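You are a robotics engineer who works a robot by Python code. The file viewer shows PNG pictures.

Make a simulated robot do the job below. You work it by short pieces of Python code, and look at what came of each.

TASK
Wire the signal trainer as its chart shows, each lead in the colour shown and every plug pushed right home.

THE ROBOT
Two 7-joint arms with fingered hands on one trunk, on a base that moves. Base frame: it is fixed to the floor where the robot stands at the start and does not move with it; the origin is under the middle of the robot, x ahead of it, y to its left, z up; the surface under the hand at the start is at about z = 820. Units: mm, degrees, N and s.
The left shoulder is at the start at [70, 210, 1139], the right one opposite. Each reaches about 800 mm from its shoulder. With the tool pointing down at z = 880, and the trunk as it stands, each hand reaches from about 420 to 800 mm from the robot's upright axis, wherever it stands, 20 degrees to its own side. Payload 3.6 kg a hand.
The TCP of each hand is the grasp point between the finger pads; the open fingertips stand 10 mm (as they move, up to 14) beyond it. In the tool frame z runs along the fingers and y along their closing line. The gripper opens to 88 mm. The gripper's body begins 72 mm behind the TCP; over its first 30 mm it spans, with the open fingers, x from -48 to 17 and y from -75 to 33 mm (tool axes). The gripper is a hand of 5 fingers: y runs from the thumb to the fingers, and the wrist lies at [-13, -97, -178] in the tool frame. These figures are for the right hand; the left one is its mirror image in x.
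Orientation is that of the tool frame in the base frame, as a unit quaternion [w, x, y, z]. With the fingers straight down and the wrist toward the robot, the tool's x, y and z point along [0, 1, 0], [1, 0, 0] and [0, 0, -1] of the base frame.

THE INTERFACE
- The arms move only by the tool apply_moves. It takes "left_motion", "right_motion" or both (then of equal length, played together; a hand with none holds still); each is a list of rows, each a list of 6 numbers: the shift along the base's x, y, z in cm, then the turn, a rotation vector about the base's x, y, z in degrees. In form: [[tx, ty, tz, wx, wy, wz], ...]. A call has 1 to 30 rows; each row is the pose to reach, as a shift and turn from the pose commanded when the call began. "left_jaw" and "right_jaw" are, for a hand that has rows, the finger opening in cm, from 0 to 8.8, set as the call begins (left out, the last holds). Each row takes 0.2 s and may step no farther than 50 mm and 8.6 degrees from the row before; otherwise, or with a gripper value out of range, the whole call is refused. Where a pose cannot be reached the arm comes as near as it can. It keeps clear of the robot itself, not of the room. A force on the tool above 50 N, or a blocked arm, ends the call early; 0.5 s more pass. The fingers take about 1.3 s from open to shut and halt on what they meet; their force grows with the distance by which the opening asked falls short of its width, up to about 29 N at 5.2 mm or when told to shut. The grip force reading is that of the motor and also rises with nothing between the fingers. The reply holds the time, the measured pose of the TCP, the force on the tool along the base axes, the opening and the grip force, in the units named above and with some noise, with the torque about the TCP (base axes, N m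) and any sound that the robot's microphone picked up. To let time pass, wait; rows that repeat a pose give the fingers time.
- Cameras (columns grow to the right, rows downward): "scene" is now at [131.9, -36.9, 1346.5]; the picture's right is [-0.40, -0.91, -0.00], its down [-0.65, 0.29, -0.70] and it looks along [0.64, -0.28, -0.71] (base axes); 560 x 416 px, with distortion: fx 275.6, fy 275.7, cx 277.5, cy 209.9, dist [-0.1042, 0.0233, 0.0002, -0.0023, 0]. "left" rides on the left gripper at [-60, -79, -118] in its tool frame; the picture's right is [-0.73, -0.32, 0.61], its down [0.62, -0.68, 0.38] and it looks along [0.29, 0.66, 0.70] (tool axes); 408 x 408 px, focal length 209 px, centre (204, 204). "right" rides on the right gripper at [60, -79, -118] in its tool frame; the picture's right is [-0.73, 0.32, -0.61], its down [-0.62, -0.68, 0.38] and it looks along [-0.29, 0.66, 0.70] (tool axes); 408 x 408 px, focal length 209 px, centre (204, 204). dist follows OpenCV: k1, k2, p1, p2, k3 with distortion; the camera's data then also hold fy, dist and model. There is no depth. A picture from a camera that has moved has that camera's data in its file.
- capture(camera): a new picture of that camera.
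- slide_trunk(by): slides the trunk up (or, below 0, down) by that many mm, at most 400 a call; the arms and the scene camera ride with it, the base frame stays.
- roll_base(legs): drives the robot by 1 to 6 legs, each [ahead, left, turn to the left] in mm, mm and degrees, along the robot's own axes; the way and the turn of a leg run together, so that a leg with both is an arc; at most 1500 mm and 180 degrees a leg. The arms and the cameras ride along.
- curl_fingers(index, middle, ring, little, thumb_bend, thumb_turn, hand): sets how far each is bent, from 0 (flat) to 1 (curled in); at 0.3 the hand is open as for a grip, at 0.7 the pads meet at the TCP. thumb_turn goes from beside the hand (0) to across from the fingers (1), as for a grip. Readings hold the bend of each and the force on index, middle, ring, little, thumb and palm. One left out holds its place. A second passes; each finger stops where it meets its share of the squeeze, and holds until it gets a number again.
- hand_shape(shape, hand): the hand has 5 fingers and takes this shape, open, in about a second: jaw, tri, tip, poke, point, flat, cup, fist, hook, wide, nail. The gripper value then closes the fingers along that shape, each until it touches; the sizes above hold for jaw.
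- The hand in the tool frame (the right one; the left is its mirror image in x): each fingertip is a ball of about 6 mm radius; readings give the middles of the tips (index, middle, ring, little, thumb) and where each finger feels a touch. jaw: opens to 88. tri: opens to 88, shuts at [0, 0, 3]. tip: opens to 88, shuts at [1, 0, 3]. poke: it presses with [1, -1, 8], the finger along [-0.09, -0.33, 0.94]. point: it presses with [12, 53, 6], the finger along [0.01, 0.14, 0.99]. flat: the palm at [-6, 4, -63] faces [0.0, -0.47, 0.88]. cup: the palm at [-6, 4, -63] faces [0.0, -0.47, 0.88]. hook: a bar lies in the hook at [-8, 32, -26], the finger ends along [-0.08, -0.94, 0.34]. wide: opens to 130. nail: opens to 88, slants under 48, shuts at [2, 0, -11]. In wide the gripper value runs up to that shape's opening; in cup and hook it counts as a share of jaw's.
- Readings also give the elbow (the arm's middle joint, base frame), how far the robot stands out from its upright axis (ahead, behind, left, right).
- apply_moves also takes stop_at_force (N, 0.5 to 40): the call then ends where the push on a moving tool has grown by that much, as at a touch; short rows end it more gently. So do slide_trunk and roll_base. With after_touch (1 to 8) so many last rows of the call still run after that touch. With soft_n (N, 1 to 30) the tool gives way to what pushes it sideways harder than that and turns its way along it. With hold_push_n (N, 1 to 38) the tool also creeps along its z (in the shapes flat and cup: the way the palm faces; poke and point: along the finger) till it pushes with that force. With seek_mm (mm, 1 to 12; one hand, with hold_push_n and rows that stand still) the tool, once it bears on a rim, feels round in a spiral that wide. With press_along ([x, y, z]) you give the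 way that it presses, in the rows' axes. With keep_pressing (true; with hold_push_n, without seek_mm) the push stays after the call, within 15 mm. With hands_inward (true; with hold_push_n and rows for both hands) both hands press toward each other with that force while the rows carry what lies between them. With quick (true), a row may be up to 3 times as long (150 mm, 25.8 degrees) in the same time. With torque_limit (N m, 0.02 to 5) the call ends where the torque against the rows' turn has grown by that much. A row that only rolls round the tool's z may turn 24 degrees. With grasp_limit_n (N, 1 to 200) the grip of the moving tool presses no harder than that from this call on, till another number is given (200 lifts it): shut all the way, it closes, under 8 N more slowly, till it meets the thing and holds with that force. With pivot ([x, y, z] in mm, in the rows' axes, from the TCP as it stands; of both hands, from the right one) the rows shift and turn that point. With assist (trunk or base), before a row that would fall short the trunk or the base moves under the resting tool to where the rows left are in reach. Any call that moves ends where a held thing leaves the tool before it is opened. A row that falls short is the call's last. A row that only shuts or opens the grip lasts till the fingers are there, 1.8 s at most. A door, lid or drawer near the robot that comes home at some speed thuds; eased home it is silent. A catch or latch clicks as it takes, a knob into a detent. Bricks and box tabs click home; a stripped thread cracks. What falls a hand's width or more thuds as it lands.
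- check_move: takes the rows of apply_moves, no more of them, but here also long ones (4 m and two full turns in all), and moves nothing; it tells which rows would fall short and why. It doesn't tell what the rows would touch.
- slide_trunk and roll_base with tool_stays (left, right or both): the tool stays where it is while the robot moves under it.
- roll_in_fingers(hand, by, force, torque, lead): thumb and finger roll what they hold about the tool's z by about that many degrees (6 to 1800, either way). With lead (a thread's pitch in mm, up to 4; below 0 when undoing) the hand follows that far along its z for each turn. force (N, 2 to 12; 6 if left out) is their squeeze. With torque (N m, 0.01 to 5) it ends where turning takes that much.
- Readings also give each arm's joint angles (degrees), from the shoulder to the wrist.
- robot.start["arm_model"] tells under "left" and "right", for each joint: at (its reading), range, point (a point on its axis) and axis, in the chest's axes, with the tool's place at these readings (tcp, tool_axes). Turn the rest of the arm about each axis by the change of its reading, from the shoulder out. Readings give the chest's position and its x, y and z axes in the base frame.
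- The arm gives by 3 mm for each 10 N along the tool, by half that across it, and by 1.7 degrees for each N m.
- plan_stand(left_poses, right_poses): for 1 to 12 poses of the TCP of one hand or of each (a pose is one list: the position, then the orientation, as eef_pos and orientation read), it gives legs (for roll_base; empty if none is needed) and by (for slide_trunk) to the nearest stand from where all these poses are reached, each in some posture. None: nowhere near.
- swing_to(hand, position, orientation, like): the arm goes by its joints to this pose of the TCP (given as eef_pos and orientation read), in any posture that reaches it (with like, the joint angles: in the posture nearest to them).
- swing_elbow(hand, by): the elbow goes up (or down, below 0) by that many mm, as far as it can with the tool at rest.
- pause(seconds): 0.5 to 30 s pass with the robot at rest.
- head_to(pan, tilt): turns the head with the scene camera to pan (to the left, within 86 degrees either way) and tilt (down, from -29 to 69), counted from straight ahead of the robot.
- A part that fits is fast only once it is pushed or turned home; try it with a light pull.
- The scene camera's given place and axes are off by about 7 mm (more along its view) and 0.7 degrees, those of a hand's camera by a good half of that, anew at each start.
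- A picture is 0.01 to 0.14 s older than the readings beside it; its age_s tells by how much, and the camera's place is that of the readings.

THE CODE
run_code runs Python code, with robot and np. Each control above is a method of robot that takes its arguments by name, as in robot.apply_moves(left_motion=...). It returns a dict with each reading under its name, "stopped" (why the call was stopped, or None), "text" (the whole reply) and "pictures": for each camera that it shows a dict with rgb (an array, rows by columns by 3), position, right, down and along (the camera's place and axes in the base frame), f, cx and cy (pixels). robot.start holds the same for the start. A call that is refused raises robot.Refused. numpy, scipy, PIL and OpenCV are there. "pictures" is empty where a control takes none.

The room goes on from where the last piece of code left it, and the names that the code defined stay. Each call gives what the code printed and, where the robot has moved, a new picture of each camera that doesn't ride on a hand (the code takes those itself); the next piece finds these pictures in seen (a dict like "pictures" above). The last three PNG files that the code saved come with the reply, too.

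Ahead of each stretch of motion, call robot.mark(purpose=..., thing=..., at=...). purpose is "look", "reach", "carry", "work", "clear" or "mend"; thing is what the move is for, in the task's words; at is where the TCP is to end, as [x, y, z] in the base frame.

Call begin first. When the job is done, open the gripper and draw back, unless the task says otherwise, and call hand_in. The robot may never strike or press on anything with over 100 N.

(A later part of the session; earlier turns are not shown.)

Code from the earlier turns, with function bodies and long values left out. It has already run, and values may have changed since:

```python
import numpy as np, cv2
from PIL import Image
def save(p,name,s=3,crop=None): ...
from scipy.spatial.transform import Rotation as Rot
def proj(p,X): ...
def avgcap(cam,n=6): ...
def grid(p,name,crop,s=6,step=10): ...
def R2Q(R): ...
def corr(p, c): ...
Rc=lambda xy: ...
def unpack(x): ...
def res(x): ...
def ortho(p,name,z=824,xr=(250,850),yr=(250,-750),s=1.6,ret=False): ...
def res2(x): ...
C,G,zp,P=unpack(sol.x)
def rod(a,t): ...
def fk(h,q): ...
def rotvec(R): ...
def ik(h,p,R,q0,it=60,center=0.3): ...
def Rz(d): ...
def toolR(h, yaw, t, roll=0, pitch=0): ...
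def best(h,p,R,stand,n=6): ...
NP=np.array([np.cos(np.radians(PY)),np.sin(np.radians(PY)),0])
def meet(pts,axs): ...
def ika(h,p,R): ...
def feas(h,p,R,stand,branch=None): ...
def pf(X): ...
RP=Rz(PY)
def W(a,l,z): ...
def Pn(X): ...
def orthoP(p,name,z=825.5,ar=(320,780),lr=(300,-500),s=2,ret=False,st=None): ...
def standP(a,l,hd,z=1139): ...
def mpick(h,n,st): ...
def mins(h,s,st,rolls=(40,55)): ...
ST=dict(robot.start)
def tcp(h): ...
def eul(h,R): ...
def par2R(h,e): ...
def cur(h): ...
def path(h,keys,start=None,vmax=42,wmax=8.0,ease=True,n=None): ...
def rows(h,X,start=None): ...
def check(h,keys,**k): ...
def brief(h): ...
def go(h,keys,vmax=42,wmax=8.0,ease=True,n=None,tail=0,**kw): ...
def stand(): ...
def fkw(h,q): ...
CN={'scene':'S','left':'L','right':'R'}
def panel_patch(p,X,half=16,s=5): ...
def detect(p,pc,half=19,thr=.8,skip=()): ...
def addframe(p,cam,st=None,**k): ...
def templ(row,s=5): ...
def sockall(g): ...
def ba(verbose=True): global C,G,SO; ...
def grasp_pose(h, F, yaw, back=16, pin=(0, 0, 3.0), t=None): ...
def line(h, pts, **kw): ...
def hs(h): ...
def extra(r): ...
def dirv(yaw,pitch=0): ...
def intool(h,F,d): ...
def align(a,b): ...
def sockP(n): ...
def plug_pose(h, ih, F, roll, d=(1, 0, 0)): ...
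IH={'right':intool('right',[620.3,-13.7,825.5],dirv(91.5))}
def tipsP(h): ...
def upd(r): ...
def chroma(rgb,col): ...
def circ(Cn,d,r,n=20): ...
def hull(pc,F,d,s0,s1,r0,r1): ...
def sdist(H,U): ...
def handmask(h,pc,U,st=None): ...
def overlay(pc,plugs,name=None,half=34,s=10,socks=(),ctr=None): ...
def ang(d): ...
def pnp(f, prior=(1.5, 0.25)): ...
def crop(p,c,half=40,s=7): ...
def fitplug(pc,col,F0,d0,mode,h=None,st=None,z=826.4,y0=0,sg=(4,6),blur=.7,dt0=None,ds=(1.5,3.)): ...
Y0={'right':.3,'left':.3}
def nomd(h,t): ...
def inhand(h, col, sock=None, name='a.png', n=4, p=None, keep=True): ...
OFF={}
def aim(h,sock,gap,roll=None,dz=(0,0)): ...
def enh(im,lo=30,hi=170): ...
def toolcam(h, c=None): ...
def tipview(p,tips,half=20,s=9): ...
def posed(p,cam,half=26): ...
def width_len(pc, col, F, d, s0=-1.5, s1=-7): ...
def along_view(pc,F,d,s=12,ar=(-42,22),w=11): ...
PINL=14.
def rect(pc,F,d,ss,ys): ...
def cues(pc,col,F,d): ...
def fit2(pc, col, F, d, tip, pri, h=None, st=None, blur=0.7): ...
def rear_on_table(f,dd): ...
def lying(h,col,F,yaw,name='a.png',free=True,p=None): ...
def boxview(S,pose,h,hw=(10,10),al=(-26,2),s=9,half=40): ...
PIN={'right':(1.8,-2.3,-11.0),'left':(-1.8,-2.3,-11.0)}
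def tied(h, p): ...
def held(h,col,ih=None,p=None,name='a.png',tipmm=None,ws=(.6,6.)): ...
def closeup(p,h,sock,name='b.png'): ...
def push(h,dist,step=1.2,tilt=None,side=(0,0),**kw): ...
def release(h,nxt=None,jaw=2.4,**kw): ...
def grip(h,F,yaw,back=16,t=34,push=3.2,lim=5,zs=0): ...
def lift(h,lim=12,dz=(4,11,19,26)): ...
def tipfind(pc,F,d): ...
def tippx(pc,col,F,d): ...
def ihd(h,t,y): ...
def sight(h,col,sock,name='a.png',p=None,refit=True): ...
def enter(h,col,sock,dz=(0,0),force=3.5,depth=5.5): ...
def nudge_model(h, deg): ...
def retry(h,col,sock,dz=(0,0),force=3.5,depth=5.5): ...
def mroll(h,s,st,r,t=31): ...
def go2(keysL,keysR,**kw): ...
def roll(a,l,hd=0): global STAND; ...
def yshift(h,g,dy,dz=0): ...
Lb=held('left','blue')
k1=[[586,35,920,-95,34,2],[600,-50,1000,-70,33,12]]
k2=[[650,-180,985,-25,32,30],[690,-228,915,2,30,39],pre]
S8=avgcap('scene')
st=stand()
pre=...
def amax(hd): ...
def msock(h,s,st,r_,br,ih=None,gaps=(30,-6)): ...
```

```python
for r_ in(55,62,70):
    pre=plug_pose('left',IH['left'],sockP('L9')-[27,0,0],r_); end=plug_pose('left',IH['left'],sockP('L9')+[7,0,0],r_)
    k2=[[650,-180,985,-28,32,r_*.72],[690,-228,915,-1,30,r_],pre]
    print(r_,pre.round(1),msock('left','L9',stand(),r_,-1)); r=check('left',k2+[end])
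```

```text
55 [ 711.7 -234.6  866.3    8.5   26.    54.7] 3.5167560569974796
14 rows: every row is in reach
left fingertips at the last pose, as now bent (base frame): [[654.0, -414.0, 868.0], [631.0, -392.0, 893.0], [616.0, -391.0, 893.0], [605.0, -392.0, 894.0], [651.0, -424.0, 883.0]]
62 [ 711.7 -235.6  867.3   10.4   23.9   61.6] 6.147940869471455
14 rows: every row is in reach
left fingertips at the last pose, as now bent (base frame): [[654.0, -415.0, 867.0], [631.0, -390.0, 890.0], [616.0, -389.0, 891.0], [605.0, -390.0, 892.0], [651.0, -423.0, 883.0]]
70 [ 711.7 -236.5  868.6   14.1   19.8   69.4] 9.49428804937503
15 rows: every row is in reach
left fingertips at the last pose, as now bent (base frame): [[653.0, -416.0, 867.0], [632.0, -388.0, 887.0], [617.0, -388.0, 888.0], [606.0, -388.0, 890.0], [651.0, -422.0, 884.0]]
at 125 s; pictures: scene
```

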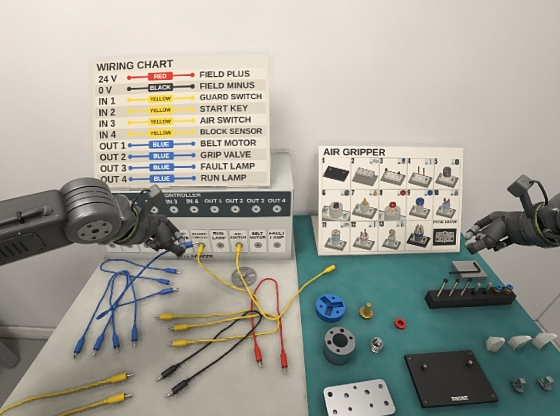

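```python
r_=62; pre=plug_pose('left',IH['left'],sockP('L9')-[27,0,0],r_); k2=[[650,-180,985,-28,32,r_*.72],[690,-230,915,2,27,r_],pre]
r=go('left',k2,vmax=28); hs('left')
p=sight('left','blue','L9'); Lp=p; save(p,'b.png',2)
S8=avgcap('scene'); grid(S8,'c.png',(40,200,340,400),4,20)
```

```text
left at [ 712.  -237.6  868.6   10.7   23.5   61.3] F [-0.6 -1.1  0.4] w 4.4 grip 5.7 q [65, 16, -70, 74, 56, -67, 173] t 128.8
  tips [-2.6, 7.5, -10.8] [-2.0, -11.9, -11.4] ff [6.2, 0.0, 0.1, 0.0, 5.4, 0.0] touch [[-1.7, 3.3, -9.4], None, None, None, [-0.9, -8.2, -8.9]] M [-0.   -0.02 -0.02]
moved in hand [2.9 0.  4.3] 6.9 deg sockets ['L8', 'L9'] off [1.2 0.  0. ] dir [-6.1 -3.4]
   tip-socket [-14.1  -8.1  -2.1]  face-socket [-28.   -6.7  -1.2] camera off panel 48
at 131 s; pictures: scene, a.png, b.png, c.png
```

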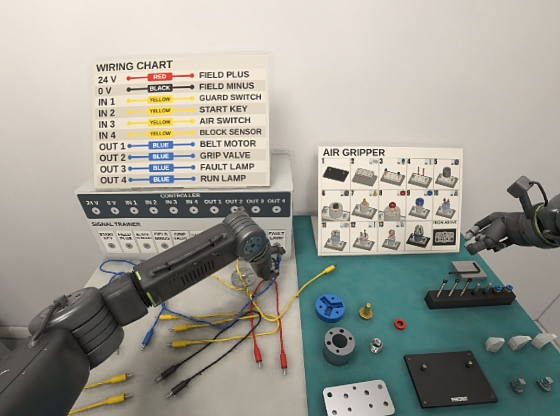

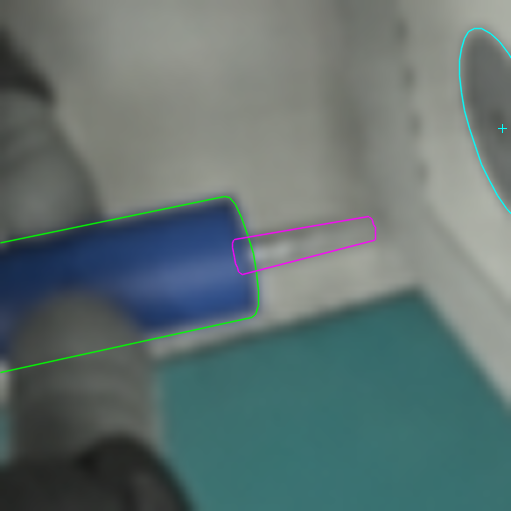

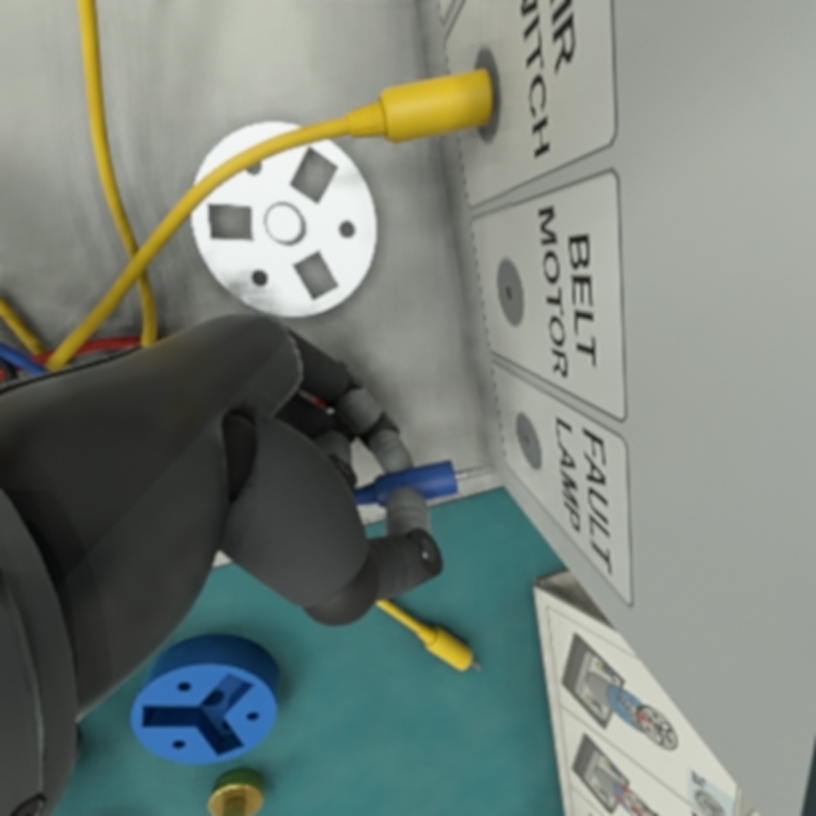

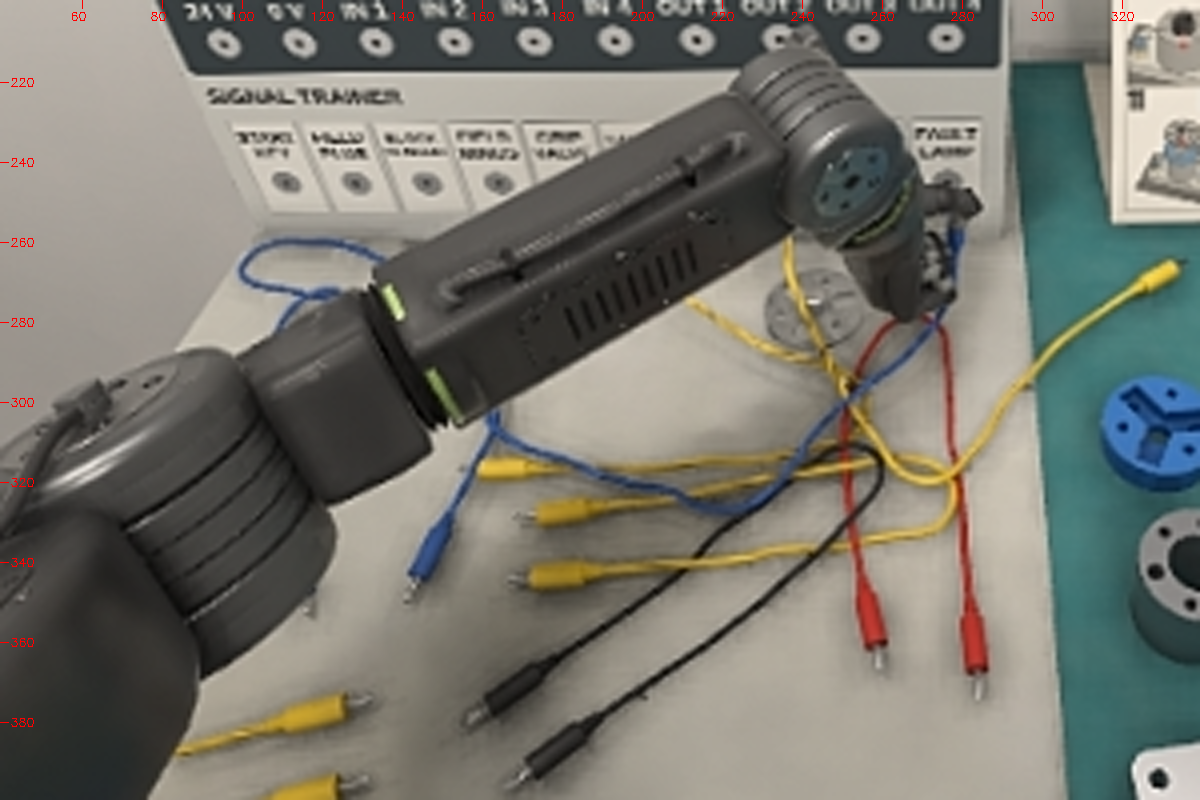

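```python
Image.fromarray(np.hstack([enh(crop(Lb,(218,236),36,10),20,200),enh(crop(Lp,(218,236),36,10),15,170)])).save('b.png')
print(addframe(Lp,'L',thr=.88,half=24)); ba()
print(IH['left'])
pc=corr(tied('left',Lp),C['L']); pp,R=tcp('left'); F,d=pp+R@IH['left'][0],R@IH['left'][1]
Image.fromarray(enh(along_view(pc,F,d,14),30,190)).save('a.png'); print(cues(pc,'blue',F,d))
```

```text
{'L8': 0.97, 'L9': 0.93}
C {'S': array([ 7.72,  3.35, -4.99, -0.1 ,  0.13,  0.26]), 'L': array([ 0.01, -1.44,  2.9 , -0.36,  0.5 , -0.04]), 'R': array([ 4.78,  3.7 , -1.34, -0.02,  0.13, -0.15])}
G [ 725.41 -204.12  -15.57   50.05  989.15  873.98] P [753.59 -26.72 873.98] sd [0.23 0.2  0.06 0.05 0.33 0.33] sdR [0.24 0.21 0.38 0.04 0.05 0.06] SO {0: array([0.95, 0.31, 0.04])}
rms [('R', 0.59), ('R', 0.62), ('R', 0.86), ('R', 0.35), ('R', 0.76), ('S', 0.11), ('L', 0.47), ('L', 0.55), ('L', 0.89), ('L', 0.77)]
(array([-15.11,  -3.52,   2.98]), array([-0.76, -0.09,  0.64]))
{'th': np.float64(14.2), 'tip': np.float64(15.55), 'e0': np.float32(0.68), 'e3': np.float32(0.48), 'e5': np.float32(0.33), 'mmpx': np.float64(0.7)}
at 131 s; pictures: b.png, a.png
```

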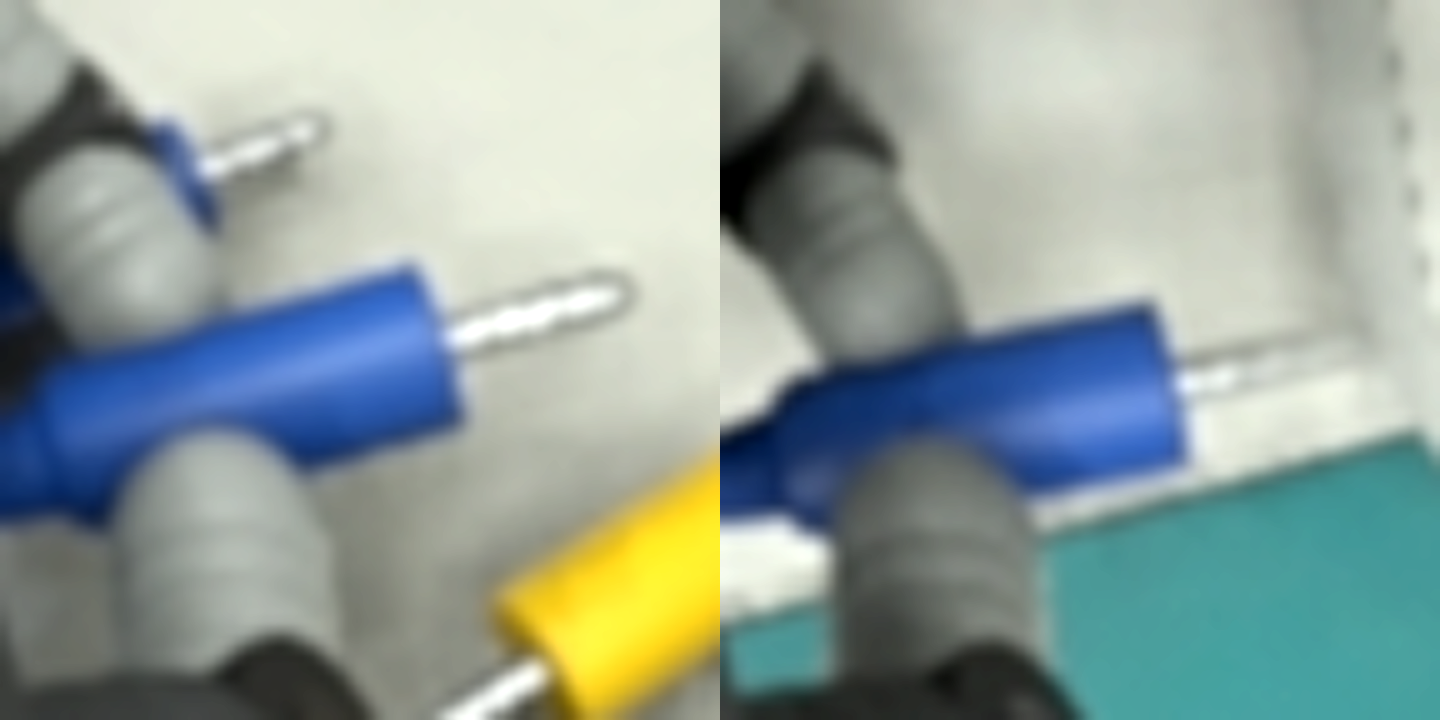

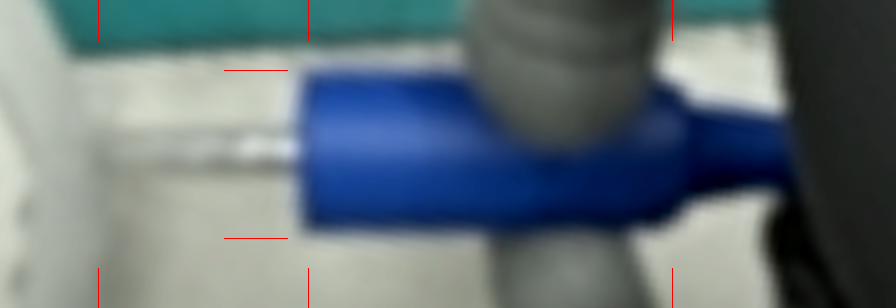

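```python
def held(h,col,ih=None,p=None,name='a.png',tip=None,ws=(.6,6.),keep=True):
    cam=CN[h]; p=p or avgcap(h,6); pc=corr(tied(h,p),C[cam]); pp,R=tcp(h); T=np.array(ST[h+'_fingertips']); pm=(T[0]+T[4])/2
    ih=ih or (pm+16*nomd(h,32),nomd(h,32))
    F,d,q,e=fitplug(pc,col,pp+R@ih[0],R@ih[1],'hand',h,y0=Y0[h],dt0=ih[1],ds=(4,4))
    tp_=tippx(pc,col,F,d) if tip is None else tip
    def pri(f,dd):
        ft,dt=R.T@(f-pp),R.T@dd; q=ft+((pm-ft)@dt)*dt
        return [(q[1]-pm[1]-Y0[h])/ws[0]*4,np.degrees(dt[1])/ws[1]]
    F,d,e=fit2(pc,col,F,d,tp_,pri,h=h); IH[h]=intool(h,Pn(F),Pn(d)); ft,dt=IH[h]; q_=ft+((pm-ft)@dt)*dt; v=F-pc['position']
    print('in tool',ft.round(1),'tilt %.1f yaw %.1f'%(np.degrees(np.arctan2(dt[2],abs(dt[0]))),np.degrees(np.arcsin(dt[1]))),'back %.1f'%((ft-pm)@dt),'axis-pinch',(q_-pm).round(1),'edge %.2f'%e,'th %.1f'%np.degrees(np.arcsin(v@d/np.linalg.norm(v))))
    if name: Image.fromarray(enh(along_view(pc,F,d,11),10,220)).save(name)
    return p
tpx=proj(pc,F+14.7*d)[0]
held('left','blue',ih=IH['left'],p=Lp,tip=tpx); sight('left','blue','L9',p=Lp,refit=False,name=None)
for r_ in(62,68,74):
    a=aim('left','L9',20,r_); b=aim('left','L9',-7,r_); print(r_,a.round(1),feas('left',W(*b[:3]),par2R('left',b[3:]),stand(),-1)[0]); check('left',[a,b])
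```

```text
in tool [-15.5  -4.6   1.9] tilt 34.9 yaw -8.3 back 18.4 axis-pinch [1.7 0.3 2.6] edge -0.43 th 8.2
sockets ['L8', 'L9'] off [ 0.5 -0.4  0.4] dir [-3.2  1.9]
   tip-socket [-13.7  -6.6   0.8]  face-socket [-27.7  -5.8   0.3] camera off panel 48
62 [ 719.8 -232.6  868.8   17.3   19.7   61. ] 8.749353941751508
3 rows: every row is in reach
left fingertips at the last pose, as now bent (base frame): [[656.0, -411.0, 867.0], [632.0, -387.0, 891.0], [617.0, -388.0, 892.0], [606.0, -388.0, 894.0], [653.0, -419.0, 884.0]]
68 [ 719.8 -233.2  869.3   21.3   15.2   66.6] 11.470626582516559
3 rows: every row is in reach
left fingertips at the last pose, as now bent (base frame): [[655.0, -412.0, 866.0], [633.0, -385.0, 889.0], [618.0, -386.0, 890.0], [607.0, -386.0, 893.0], [653.0, -418.0, 884.0]]
74 [ 719.8 -233.7  870.    28.     8.1   72.1] 14.30271278386698
4 rows: every row is in reach
left fingertips at the last pose, as now bent (base frame): [[655.0, -413.0, 866.0], [633.0, -384.0, 886.0], [618.0, -385.0, 888.0], [607.0, -384.0, 891.0], [654.0, -417.0, 884.0]]
at 134 s; pictures: scene, a.png
```

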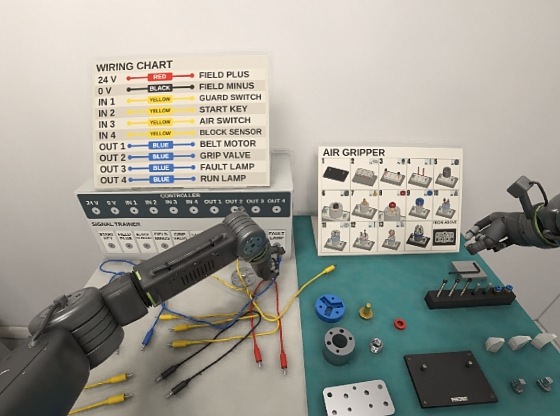

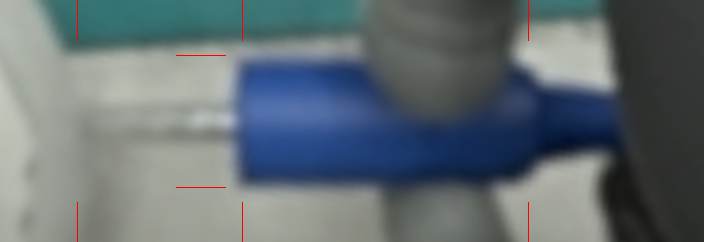

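```python
def aim(h,sock,gap,roll=None,dz=(0,0),dead=2.0):
    # turn the hand only as far as the plug is over 'dead' degrees off the socket's axis, and put the pin's tip on that axis
    pp,R=tcp(h); ft,dt=IH[h]; v=rotvec(align(R@dt,NP)); n=np.degrees(np.linalg.norm(v))
    if n>dead: R=Rot.from_rotvec(v*(n-dead)/n).as_matrix()@R
    tip=sockP(sock)+OFF[h]+[PINL-gap,dz[0],dz[1]]
    return np.r_[tip-Pn(R@(ft+PINL*dt)),eul(h,R)]
c=cur('left'); a=aim('left','L9',20)
robot.mark(purpose='work',thing='blue plug into FAULT LAMP',at=list(W(*aim('left','L9',0)[:3])))
line('left',[c+(a-c)*u for u in(.4,.8,1)]); hs('left')
p=sight('left','blue','L9',name='c.png')
p=enter('left','blue','L9'); closeup(p,'left','L9')
```

```text
left at [ 718.9 -231.6  866.6   14.    21.7   61.6] F [-1.2 -1.  -0.3] w 4.4 grip 5.5 q [66, 16, -69, 72, 57, -67, 172] t 135.7
  tips [-2.6, 7.5, -10.8] [-1.0, -11.3, -12.1] ff [5.8, 0.0, 0.0, 0.0, 5.1, 0.0] touch [[-0.6, 2.7, -7.2], None, None, None, [-0.6, -7.0, -10.7]] M [ 0.02 -0.   -0.01]
moved in hand [1.7 0.2 2.4] 4.7 deg sockets ['L8', 'L9'] off [ 0.  -1.  -2.6] dir [-5.7 -1.1]
   tip-socket [-6.6 -2.6 -0.6]  face-socket [-20.6  -1.2  -0.4] camera off panel 42
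left at [ 730.2 -230.9  868.4   16.7   22.8   61.4] F [-2.4  0.6 -0.6] w 3.5 grip 12.1 q [59, 11, -57, 69, 46, -73, 170] t 139.3
  tips [-2.6, 6.7, -8.6] [-1.2, -10.5, -12.1] ff [8.8, 0.0, 0.1, 0.0, 7.7, 0.0] touch [[0.2, 3.6, -5.4], None, None, None, [0.4, -6.0, -8.0]] M [-0.02 -0.01  0.  ]
moved in hand [ 1.4  0.3 -0.4] 2.2 deg sockets ['L8'] off [ 0.  -1.  -2.6] dir [-4.  -1.6]
   tip-socket [ 3.1 -1.1  0.8]  face-socket [-10.8  -0.2   1.2] camera off panel 36
at 140 s; pictures: scene, c.png, a.png, b.png
```

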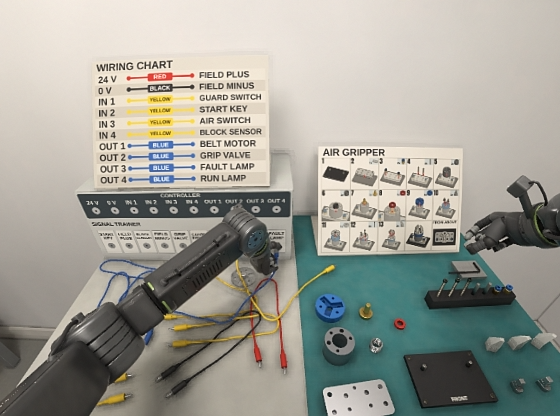

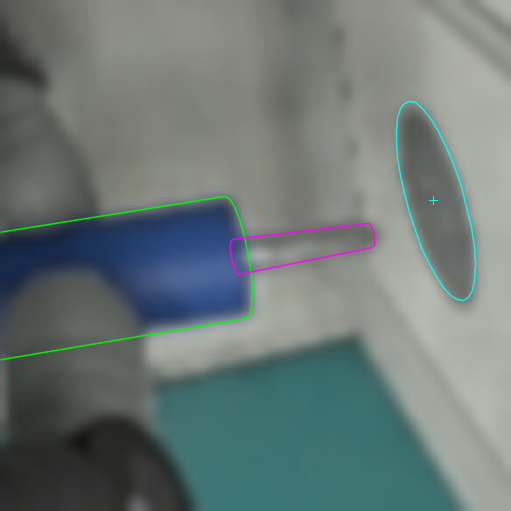

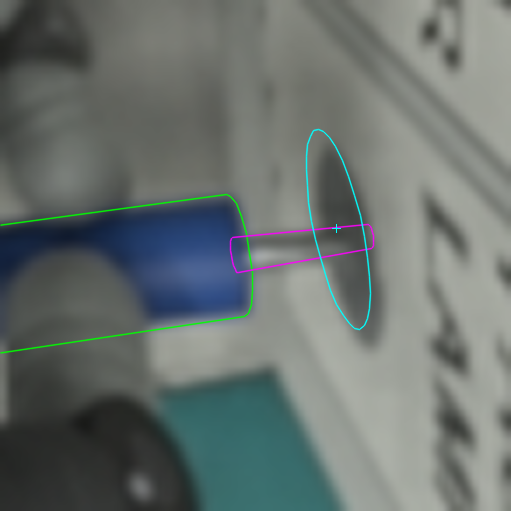

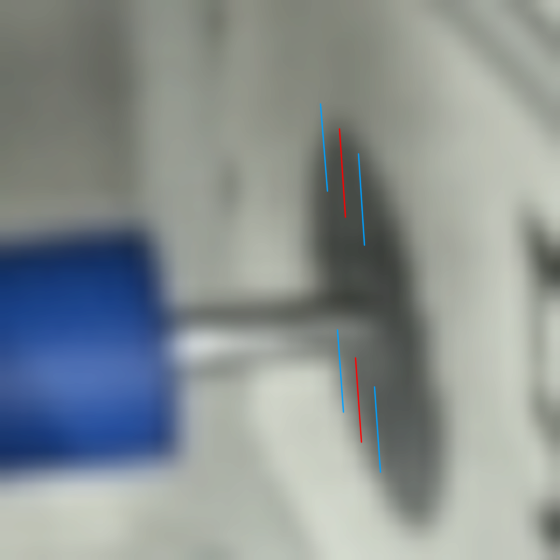

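```python
r=push('left',17.5,step=1.3,side=(-.3,-.5),stop_at_force=19,grasp_limit_n=26); hs('left'); extra(r)
p=sight('left','blue','L9',name=None); closeup(p,'left','L9')
```

```text
STOPPED: stopped in row 12 (left hand): the held thing left the tool; the commanded pose is now the measured one
left at [ 743.  -230.8  868.1   16.7   22.8   61.4] F [ 0.7  0.7 -0.4] w 0.1 grip 25.6 q [61, 9, -56, 64, 46, -71, 168] t 142.4
  tips [-6.0, -0.5, -12.5] [1.5, -0.9, -13.9] ff [0.0, 0.0, 0.1, 0.1, 0.1, 0.0] touch None M [-0.02 -0.01  0.03]
  > stopped in row 12 (left hand): the held thing left the tool; the commanded pose is now the measured one
moved in hand [12.6  3.8 -8.1] 29.2 deg sockets [] off [ 0.  -1.  -2.6] dir [21.9 12.2]
   tip-socket [-0.5  4.7  1.8]  face-socket [-13.2  -0.4  -1.2] camera off panel 23
at 143 s; pictures: scene, b.png
```

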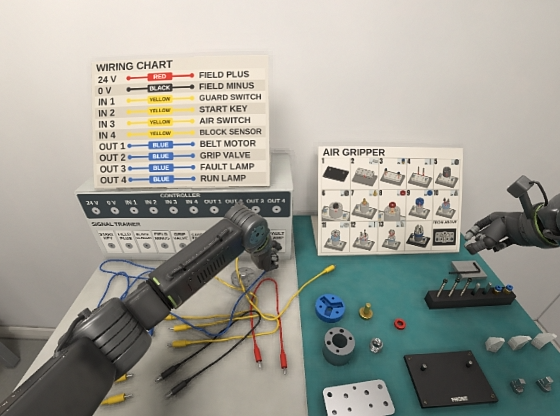

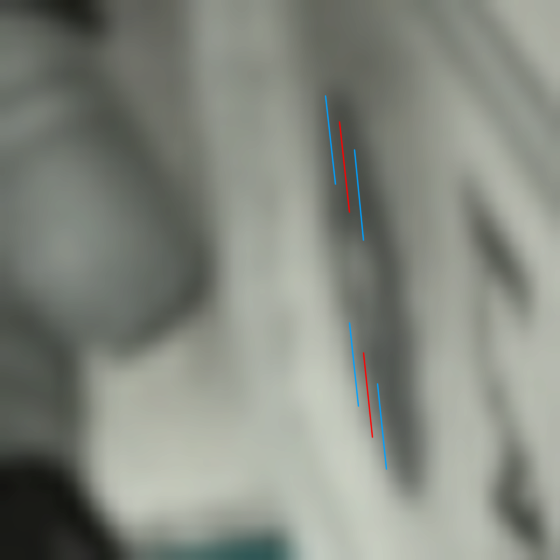

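```python
save(p,'a.png',2.2); S9=avgcap('scene'); grid(S9,'b.png',(60,220,340,400),4,20)
pr=avgcap('right'); save(pr,'c.png',2)
```

```text
at 147 s; pictures: a.png, b.png, c.png
```

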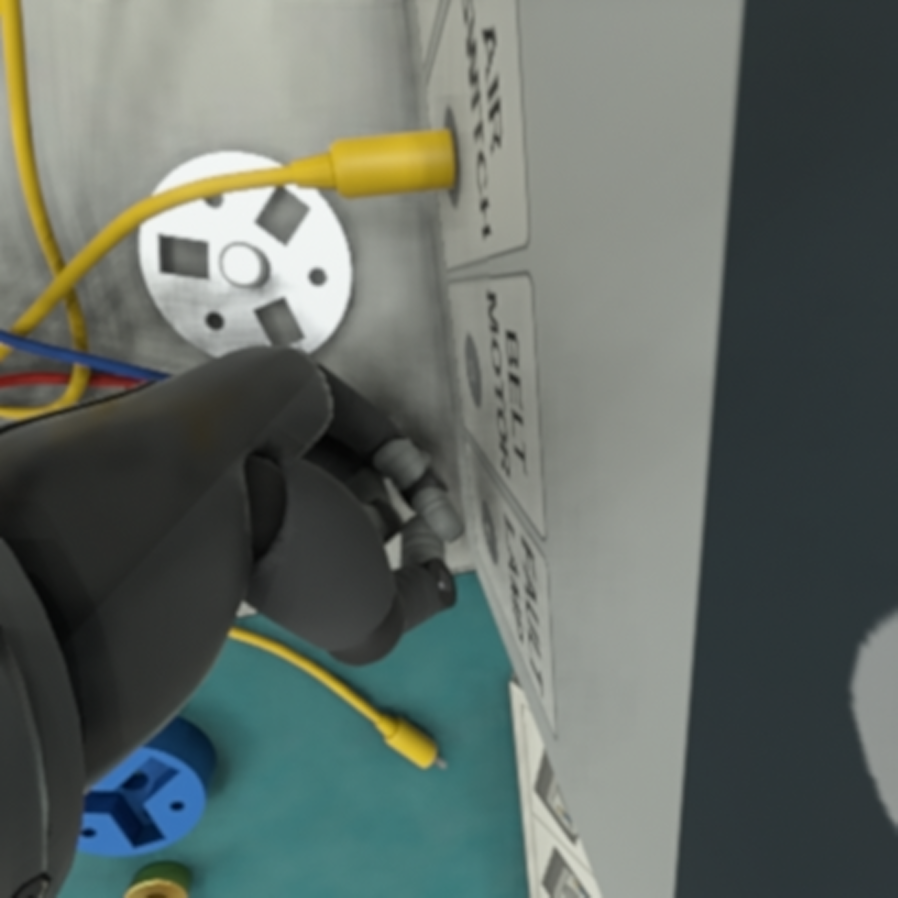

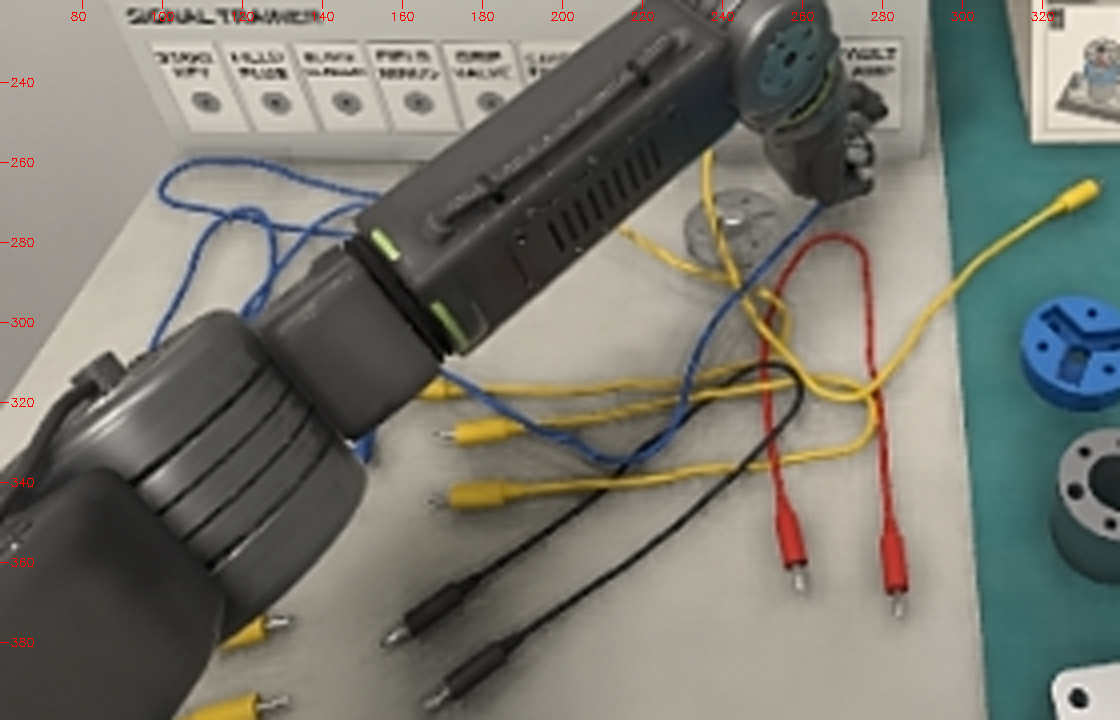

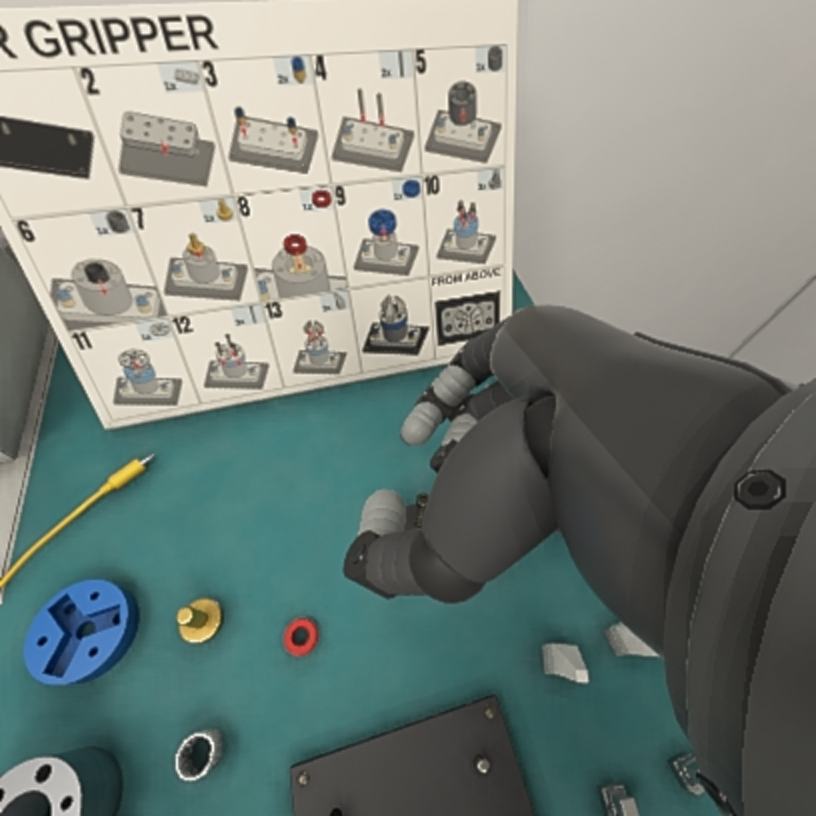

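```python
robot.mark(purpose='mend',thing='blue lead',at=list(W(560,-110,1010)))
c=cur('left'); keys=[[712,-222,890,12,24,60],[640,-170,960,-25,32,30],[550,-90,1020,-75,34,5]]
r=check('left',keys)
go('left',keys,jaw=2.1)
S9=avgcap('scene'); orthoP(posed(S9,'S'),'b.png',825,(400,770),(280,-420),2.2)
q0=np.array(ST['left_joint angles'])
for k in([600,-150,980,-45,34,0],[560,-120,1000,-60,34,0]):
    mg,q1,E=feas('left',W(*k[:3]),par2R('left',k[3:]),stand(),1); print(q0,q1,mg)
    for u in np.linspace(0,1,9):
        p_,R,pts=fkw('left',q0+(q1-q0)*u); print('  ',Pn(p_).round(),Pn(pts[5]).round(),Pn(p_+R@[-60,-79,-118]).round())
```

```text
15 rows: every row is in reach
left fingertips at the last pose, as now bent (base frame): [[506.0, -232.0, 1031.0], [505.0, -206.0, 1049.0], [503.0, -191.0, 1047.0], [502.0, -181.0, 1046.0], [506.0, -225.0, 1029.0]]
left at [ 550.6  -90.1 1020.5  -75.1   34.     5.3] F [ 0.5 -0.4  0.3] w 21.0 grip 0.1 q [108, 62, -103, 130, 64, -56, 106] t 151.0
[ 108.4   62.1 -103.4  129.5   64.3  -55.6  105.8] [ 123.8    23.26 -130.17  120.08 -126.3    66.4   -14.92] 14.596811112611206
   [ 547.  -88. 1021.] [ 438.   -3. 1170.] [ 478.  -89. 1159.]
   [ 578. -133. 1060.] [ 443.  -24. 1165.] [ 451. -117. 1147.]
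   [ 574. -185. 1088.] [ 447.  -44. 1160.] [ 434. -126. 1112.]
   [ 546. -230. 1090.] [ 450.  -63. 1154.] [ 441. -118. 1076.]
   [ 511. -256. 1063.] [ 452.  -82. 1148.] [ 472. -107. 1058.]
   [ 491. -254. 1016.] [ 453.  -99. 1142.] [ 510. -109. 1065.]
   [ 500. -225.  971.] [ 454. -114. 1135.] [ 535. -130. 1087.]
   [ 542. -184.  953.] [ 454. -128. 1128.] [ 541. -163. 1106.]
   [ 600. -150.  980.] [ 454. -140. 1121.] [ 533. -194. 1112.]
[ 108.4   62.1 -103.4  129.5   64.3  -55.6  105.8] [ 115.73   46.29 -116.96  131.92 -133.19   66.56  -39.04] 12.081459703483574
   [ 547.  -88. 1021.] [ 438.   -3. 1170.] [ 478.  -89. 1159.]
   [ 575. -122. 1065.] [ 437.  -13. 1166.] [ 445. -106. 1147.]
   [ 571. -162. 1102.] [ 436.  -23. 1163.] [ 428. -104. 1113.]
   [ 541. -199. 1116.] [ 434.  -32. 1159.] [ 440.  -88. 1082.]
   [ 503. -223. 1102.] [ 432.  -41. 1156.] [ 472.  -75. 1076.]
   [ 476. -226. 1063.] [ 430.  -50. 1152.] [ 502.  -78. 1095.]
   [ 476. -204. 1016.] [ 427.  -58. 1148.] [ 510.  -98. 1123.]
   [ 508. -164.  988.] [ 424.  -66. 1144.] [ 499. -126. 1137.]
   [ 560. -120. 1000.] [ 421.  -73. 1140.] [ 484. -145. 1131.]
at 151 s; pictures: scene, b.png
```

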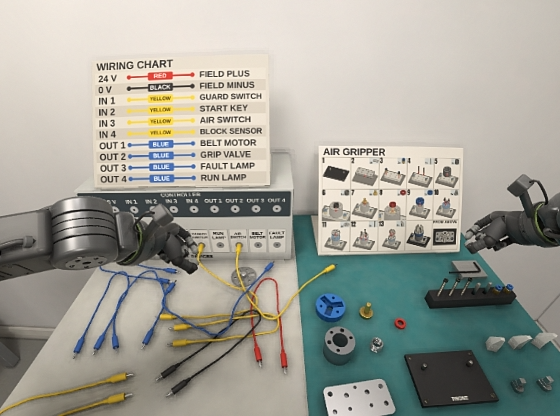

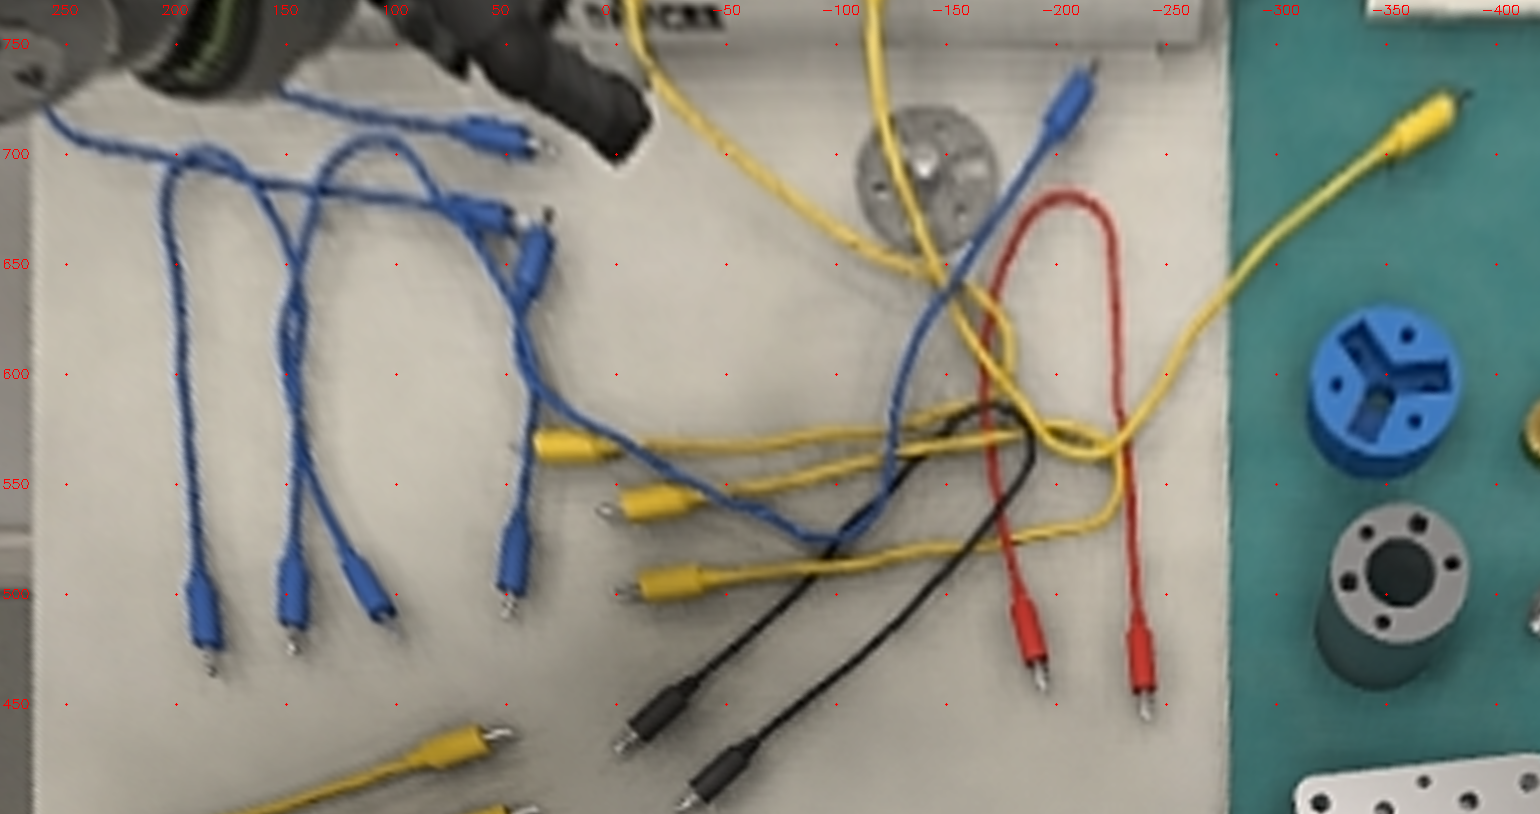

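```python
g=grasp_pose('left',[731,-213,828.6],-32,back=17,pin=PIN['left'],t=31); print(g,feas('left',W(*g[:3]),par2R('left',g[3:]),stand(),1)[:2])
k=[620,-165,965,-40,32,0]; mg,q1,E=feas('left',W(*k[:3]),par2R('left',k[3:]),stand(),1)
r=upd(robot.swing_to(hand='left',position=list(W(*k[:3])),orientation=R2Q(par2R('left',k[3:])),like=[float(x) for x in q1])); brief('left')
def hover(g,back=20,up=26): return g+np.r_[-back*dirv(g[3])+[0,0,up],0,0,0]
robot.mark(purpose='reach',thing='blue lead',at=list(W(*g[:3])))
end=plug_pose('left',(np.array([-17,-3,-1.]),ihd('left',29,-3)),sockP('L9')+[7,0,0],40)
r=check('left',[hover(g,20,36),g,g+[-5,0,40,0,0,0],end])
if 'every row' in r['text']:
    go('left',[hover(g,20,36)],vmax=30); lying('left','blue',[731,-213],-32); save(avgcap('left'),'b.png',2)
```

```text
[ 721.3  -204.23  818.24  -32.     31.      0.  ] (np.float64(16.758731007917333), array([  91.72,   -1.08, -130.24,   66.25, -123.95,   62.45,  -21.07]))
left at [ 619.4 -164.8  965.2  -40.    31.9    0.3] F [ 0.2 -0.3 -0.1] w 21.0 grip 0.0 q [122, 16, -131, 113, -121, 67, -13] t 154.6
14 rows: every row is in reach
left fingertips at the last pose, as now bent (base frame): [[658.0, -404.0, 862.0], [637.0, -400.0, 892.0], [621.0, -399.0, 894.0], [611.0, -398.0, 895.0], [652.0, -428.0, 885.0]]
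left at [ 703.5 -194.6  854.6  -32.1   31.    -0.2] F [-0.  -0.3  0.4] w 21.0 grip 0.0 q [96, 5, -127, 78, -126, 68, -19] t 156.3
flat fit [ 730.7 -212.5  825.8] [-33.4  -0. ] 0.094 0.13
free fit [ 732.  -211.6  822.8] [-30.4  -6.6]
at 156 s; pictures: scene, a.png, b.png
```

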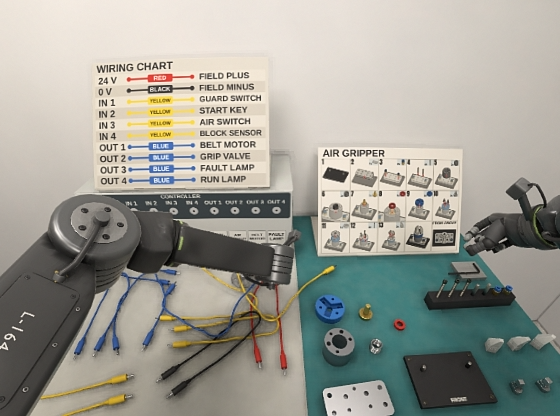

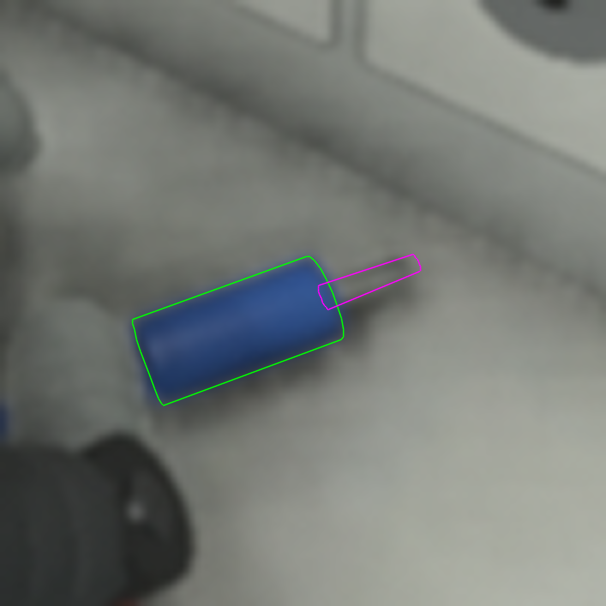

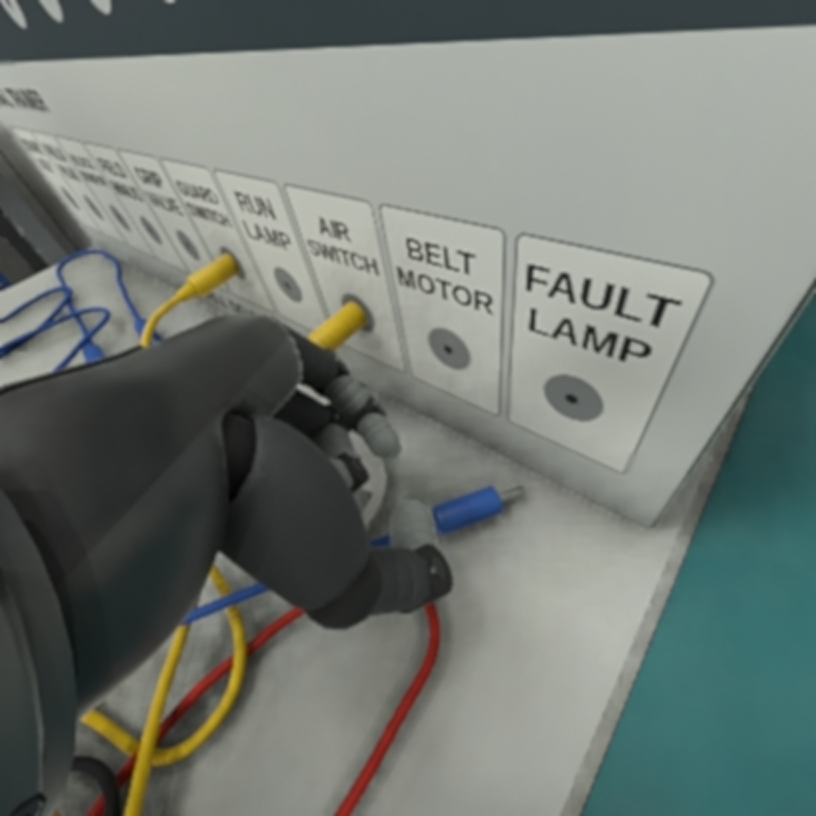

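```python
def land(h,F,yaw,back=17,t=34,push=3.5,zs=0,dy=0,n=4):
    T=np.array(ST[h+'_fingertips']); R=RP.T@par2R(h,[yaw,t,0]); dh=(R@(T[4]-T[0]))[2]; rl=-np.degrees((dh-.8)/np.linalg.norm(T[4]-T[0])); rl=float(np.clip(rl,-4,4))
    pin=(T[0]+T[4])/2; pin[1]=pin[1]-1.8-dy; R=RP.T@par2R(h,[yaw,t,rl])
    g=np.r_[np.array([F[0],F[1],828.2+zs])-back*dirv(yaw)-R@pin,yaw,t,rl]; c=cur(h); dz=c[2]-g[2]
    mid=g+np.r_[(c[:2]-g[:2])*.12,min(13,dz*.6),0,0,0]
    r=go(h,[mid,g],vmax=9,wmax=5)
    r=line(h,[cur(h)]*n,hold_push_n=push,press_along=[0,0,-1]); hs(h); tipsP(h)
def shut(h,push=3.5,lim=5):
    r=line(h,[cur(h)]*3,hold_push_n=push,press_along=[0,0,-1],jaw=0,grasp_limit_n=lim); hs(h); tipsP(h); return r
def depth(h):
    T=np.array(ST[h+'_fingertips']); t=ST.get(h+'_touch')
    if not t or t[0] is None or t[4] is None: return None
    n=np.cross(nomd(h,32),[0,1,0])*(1 if h=='right' else -1); n*=np.sign(n[2]); return round(float(((np.array(t[0])+np.array(t[4])-T[0]-T[4])/2)@n),1)
def lift(h,lim=6,dz=(4,11,19,26)):
    c=cur(h); r=line(h,[c+[0,0,z,0,0,0] for z in dz],grasp_limit_n=lim); hs(h); print('  shallow by',depth(h)); return r
land('left',[730.7,-212.5],-33,t=32,push=4.5)
p=avgcap('left'); Image.fromarray(crop(p,(215,235),50,6)).save('b.png')
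```

```text
left at [ 722.4 -203.6  818.6  -33.    31.8   -0.7] F [-1.  -0.3  2.1] w 21.0 grip 0.1 q [89, 2, -125, 69, -131, 65, -22] t 158.4
left at [ 722.8 -202.9  817.3  -33.1   31.9   -0.8] F [0.2 0.5 4.8] w 21.0 grip 0.1 q [89, 2, -125, 69, -131, 65, -22] t 159.3
  tips [-2.1, 16.5, -10.0] [-0.8, -17.2, -12.2] ff [0.1, 0.0, 3.7, 0.4, 0.1, 0.0] touch [None, None, [26.9, 20.3, -24.0], [41.2, 12.8, -33.3], None] M [ 0.12  0.09 -0.02]
  ballsP [array([ 728.8, -187.2,  827.1]), array([ 708.5, -214.2,  827.8])] touchP [array([ 704.1, -166.5,  823.8]), array([ 685.7, -163.5,  824. ])]
at 159 s; pictures: scene, b.png
```

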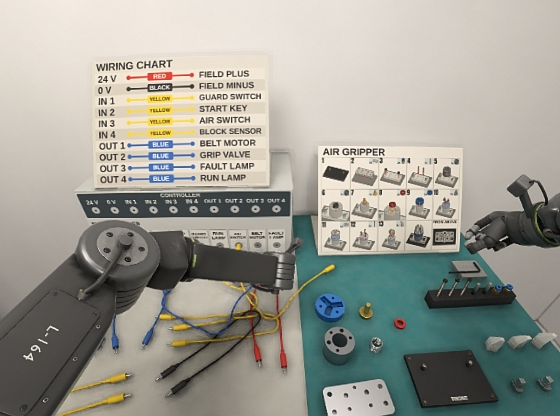

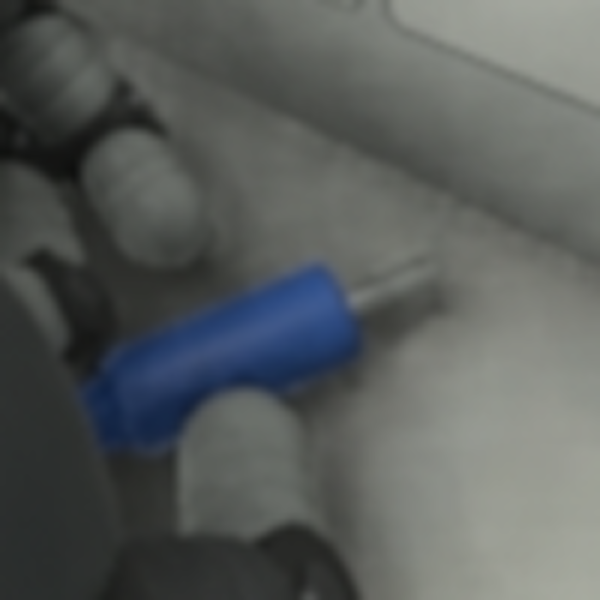

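```python
c=cur('left'); e=c.copy(); e[4]-=2; e[2]-=1.3
r=line('left',[e,e,e],hold_push_n=6,press_along=[0,0,-1]); hs('left'); tipsP('left')
shut('left',push=6)
robot.mark(purpose='carry',thing='blue lead to FAULT LAMP',at=list(W(*(sockP('L9')-[36,0,8]))))
c=cur('left'); line('left',[c+[-a,0,z,0,0,0] for a,z in((0,4),(2,11),(7,20),(14,28))],grasp_limit_n=6); hs('left'); print(depth('left'))
Lb=held('left','blue')
```

```text
left at [ 722.6 -202.5  816.5  -33.    29.7   -0.8] F [ 0.2 -0.4  3.7] w 21.0 grip 0.1 q [89, 2, -125, 67, -129, 66, -25] t 160.2
  tips [-2.1, 16.5, -10.0] [-0.8, -17.2, -12.2] ff [0.1, 0.1, 3.9, 0.0, 0.3, 0.1] touch [None, None, [26.2, 19.4, -23.5], None, None] M [0.16 0.07 0.  ]
  ballsP [array([ 728.9, -187.1,  826.5]), array([ 708.7, -214.1,  827.3])] touchP [array([ 704.2, -167.6,  824.2])]
left at [ 723.  -204.1  816.1  -33.    29.9   -0.8] F [0.3 0.1 5.9] w 7.1 grip 5.3 q [89, 2, -125, 67, -129, 66, -25] t 162.0
  tips [-3.0, 6.2, -10.2] [-1.8, -12.9, -12.4] ff [4.4, 0.1, 2.7, 0.1, 7.1, 0.1] touch [[-2.7, 3.4, -10.0], None, [26.3, 11.7, -26.9], None, [-1.0, -10.0, -9.5]] M [ 0.03  0.06 -0.05]
  ballsP [array([ 724.2, -197.7,  826.5]), array([ 712.1, -212.6,  827.6])] touchP [array([ 722.6, -200. ,  826.2]), array([ 699. , -174.7,  826.5]), array([ 714.3, -210.5,  824.7])]
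left at [ 709.  -201.8  841.4  -32.9   30.    -0.6] F [-0.5  0.5 -0.3] w 7.0 grip 3.2 q [93, 4, -124, 75, -128, 69, -23] t 163.4
  tips [-3.0, 6.2, -10.2] [-1.8, -12.9, -12.4] ff [3.3, 0.1, 0.1, 0.1, 3.3, 0.1] touch [[-2.8, 3.7, -10.1], None, None, None, [-2.3, -8.2, -12.0]] M [ 0.02  0.02 -0.02]
0.1
in tool [-17.8  -4.4  -6.1] tilt 23.7 yaw -4.7 back 16.2 axis-pinch [-0.6  0.3 -1.4] edge -0.51 th -0.0
at 163 s; pictures: scene, a.png
```

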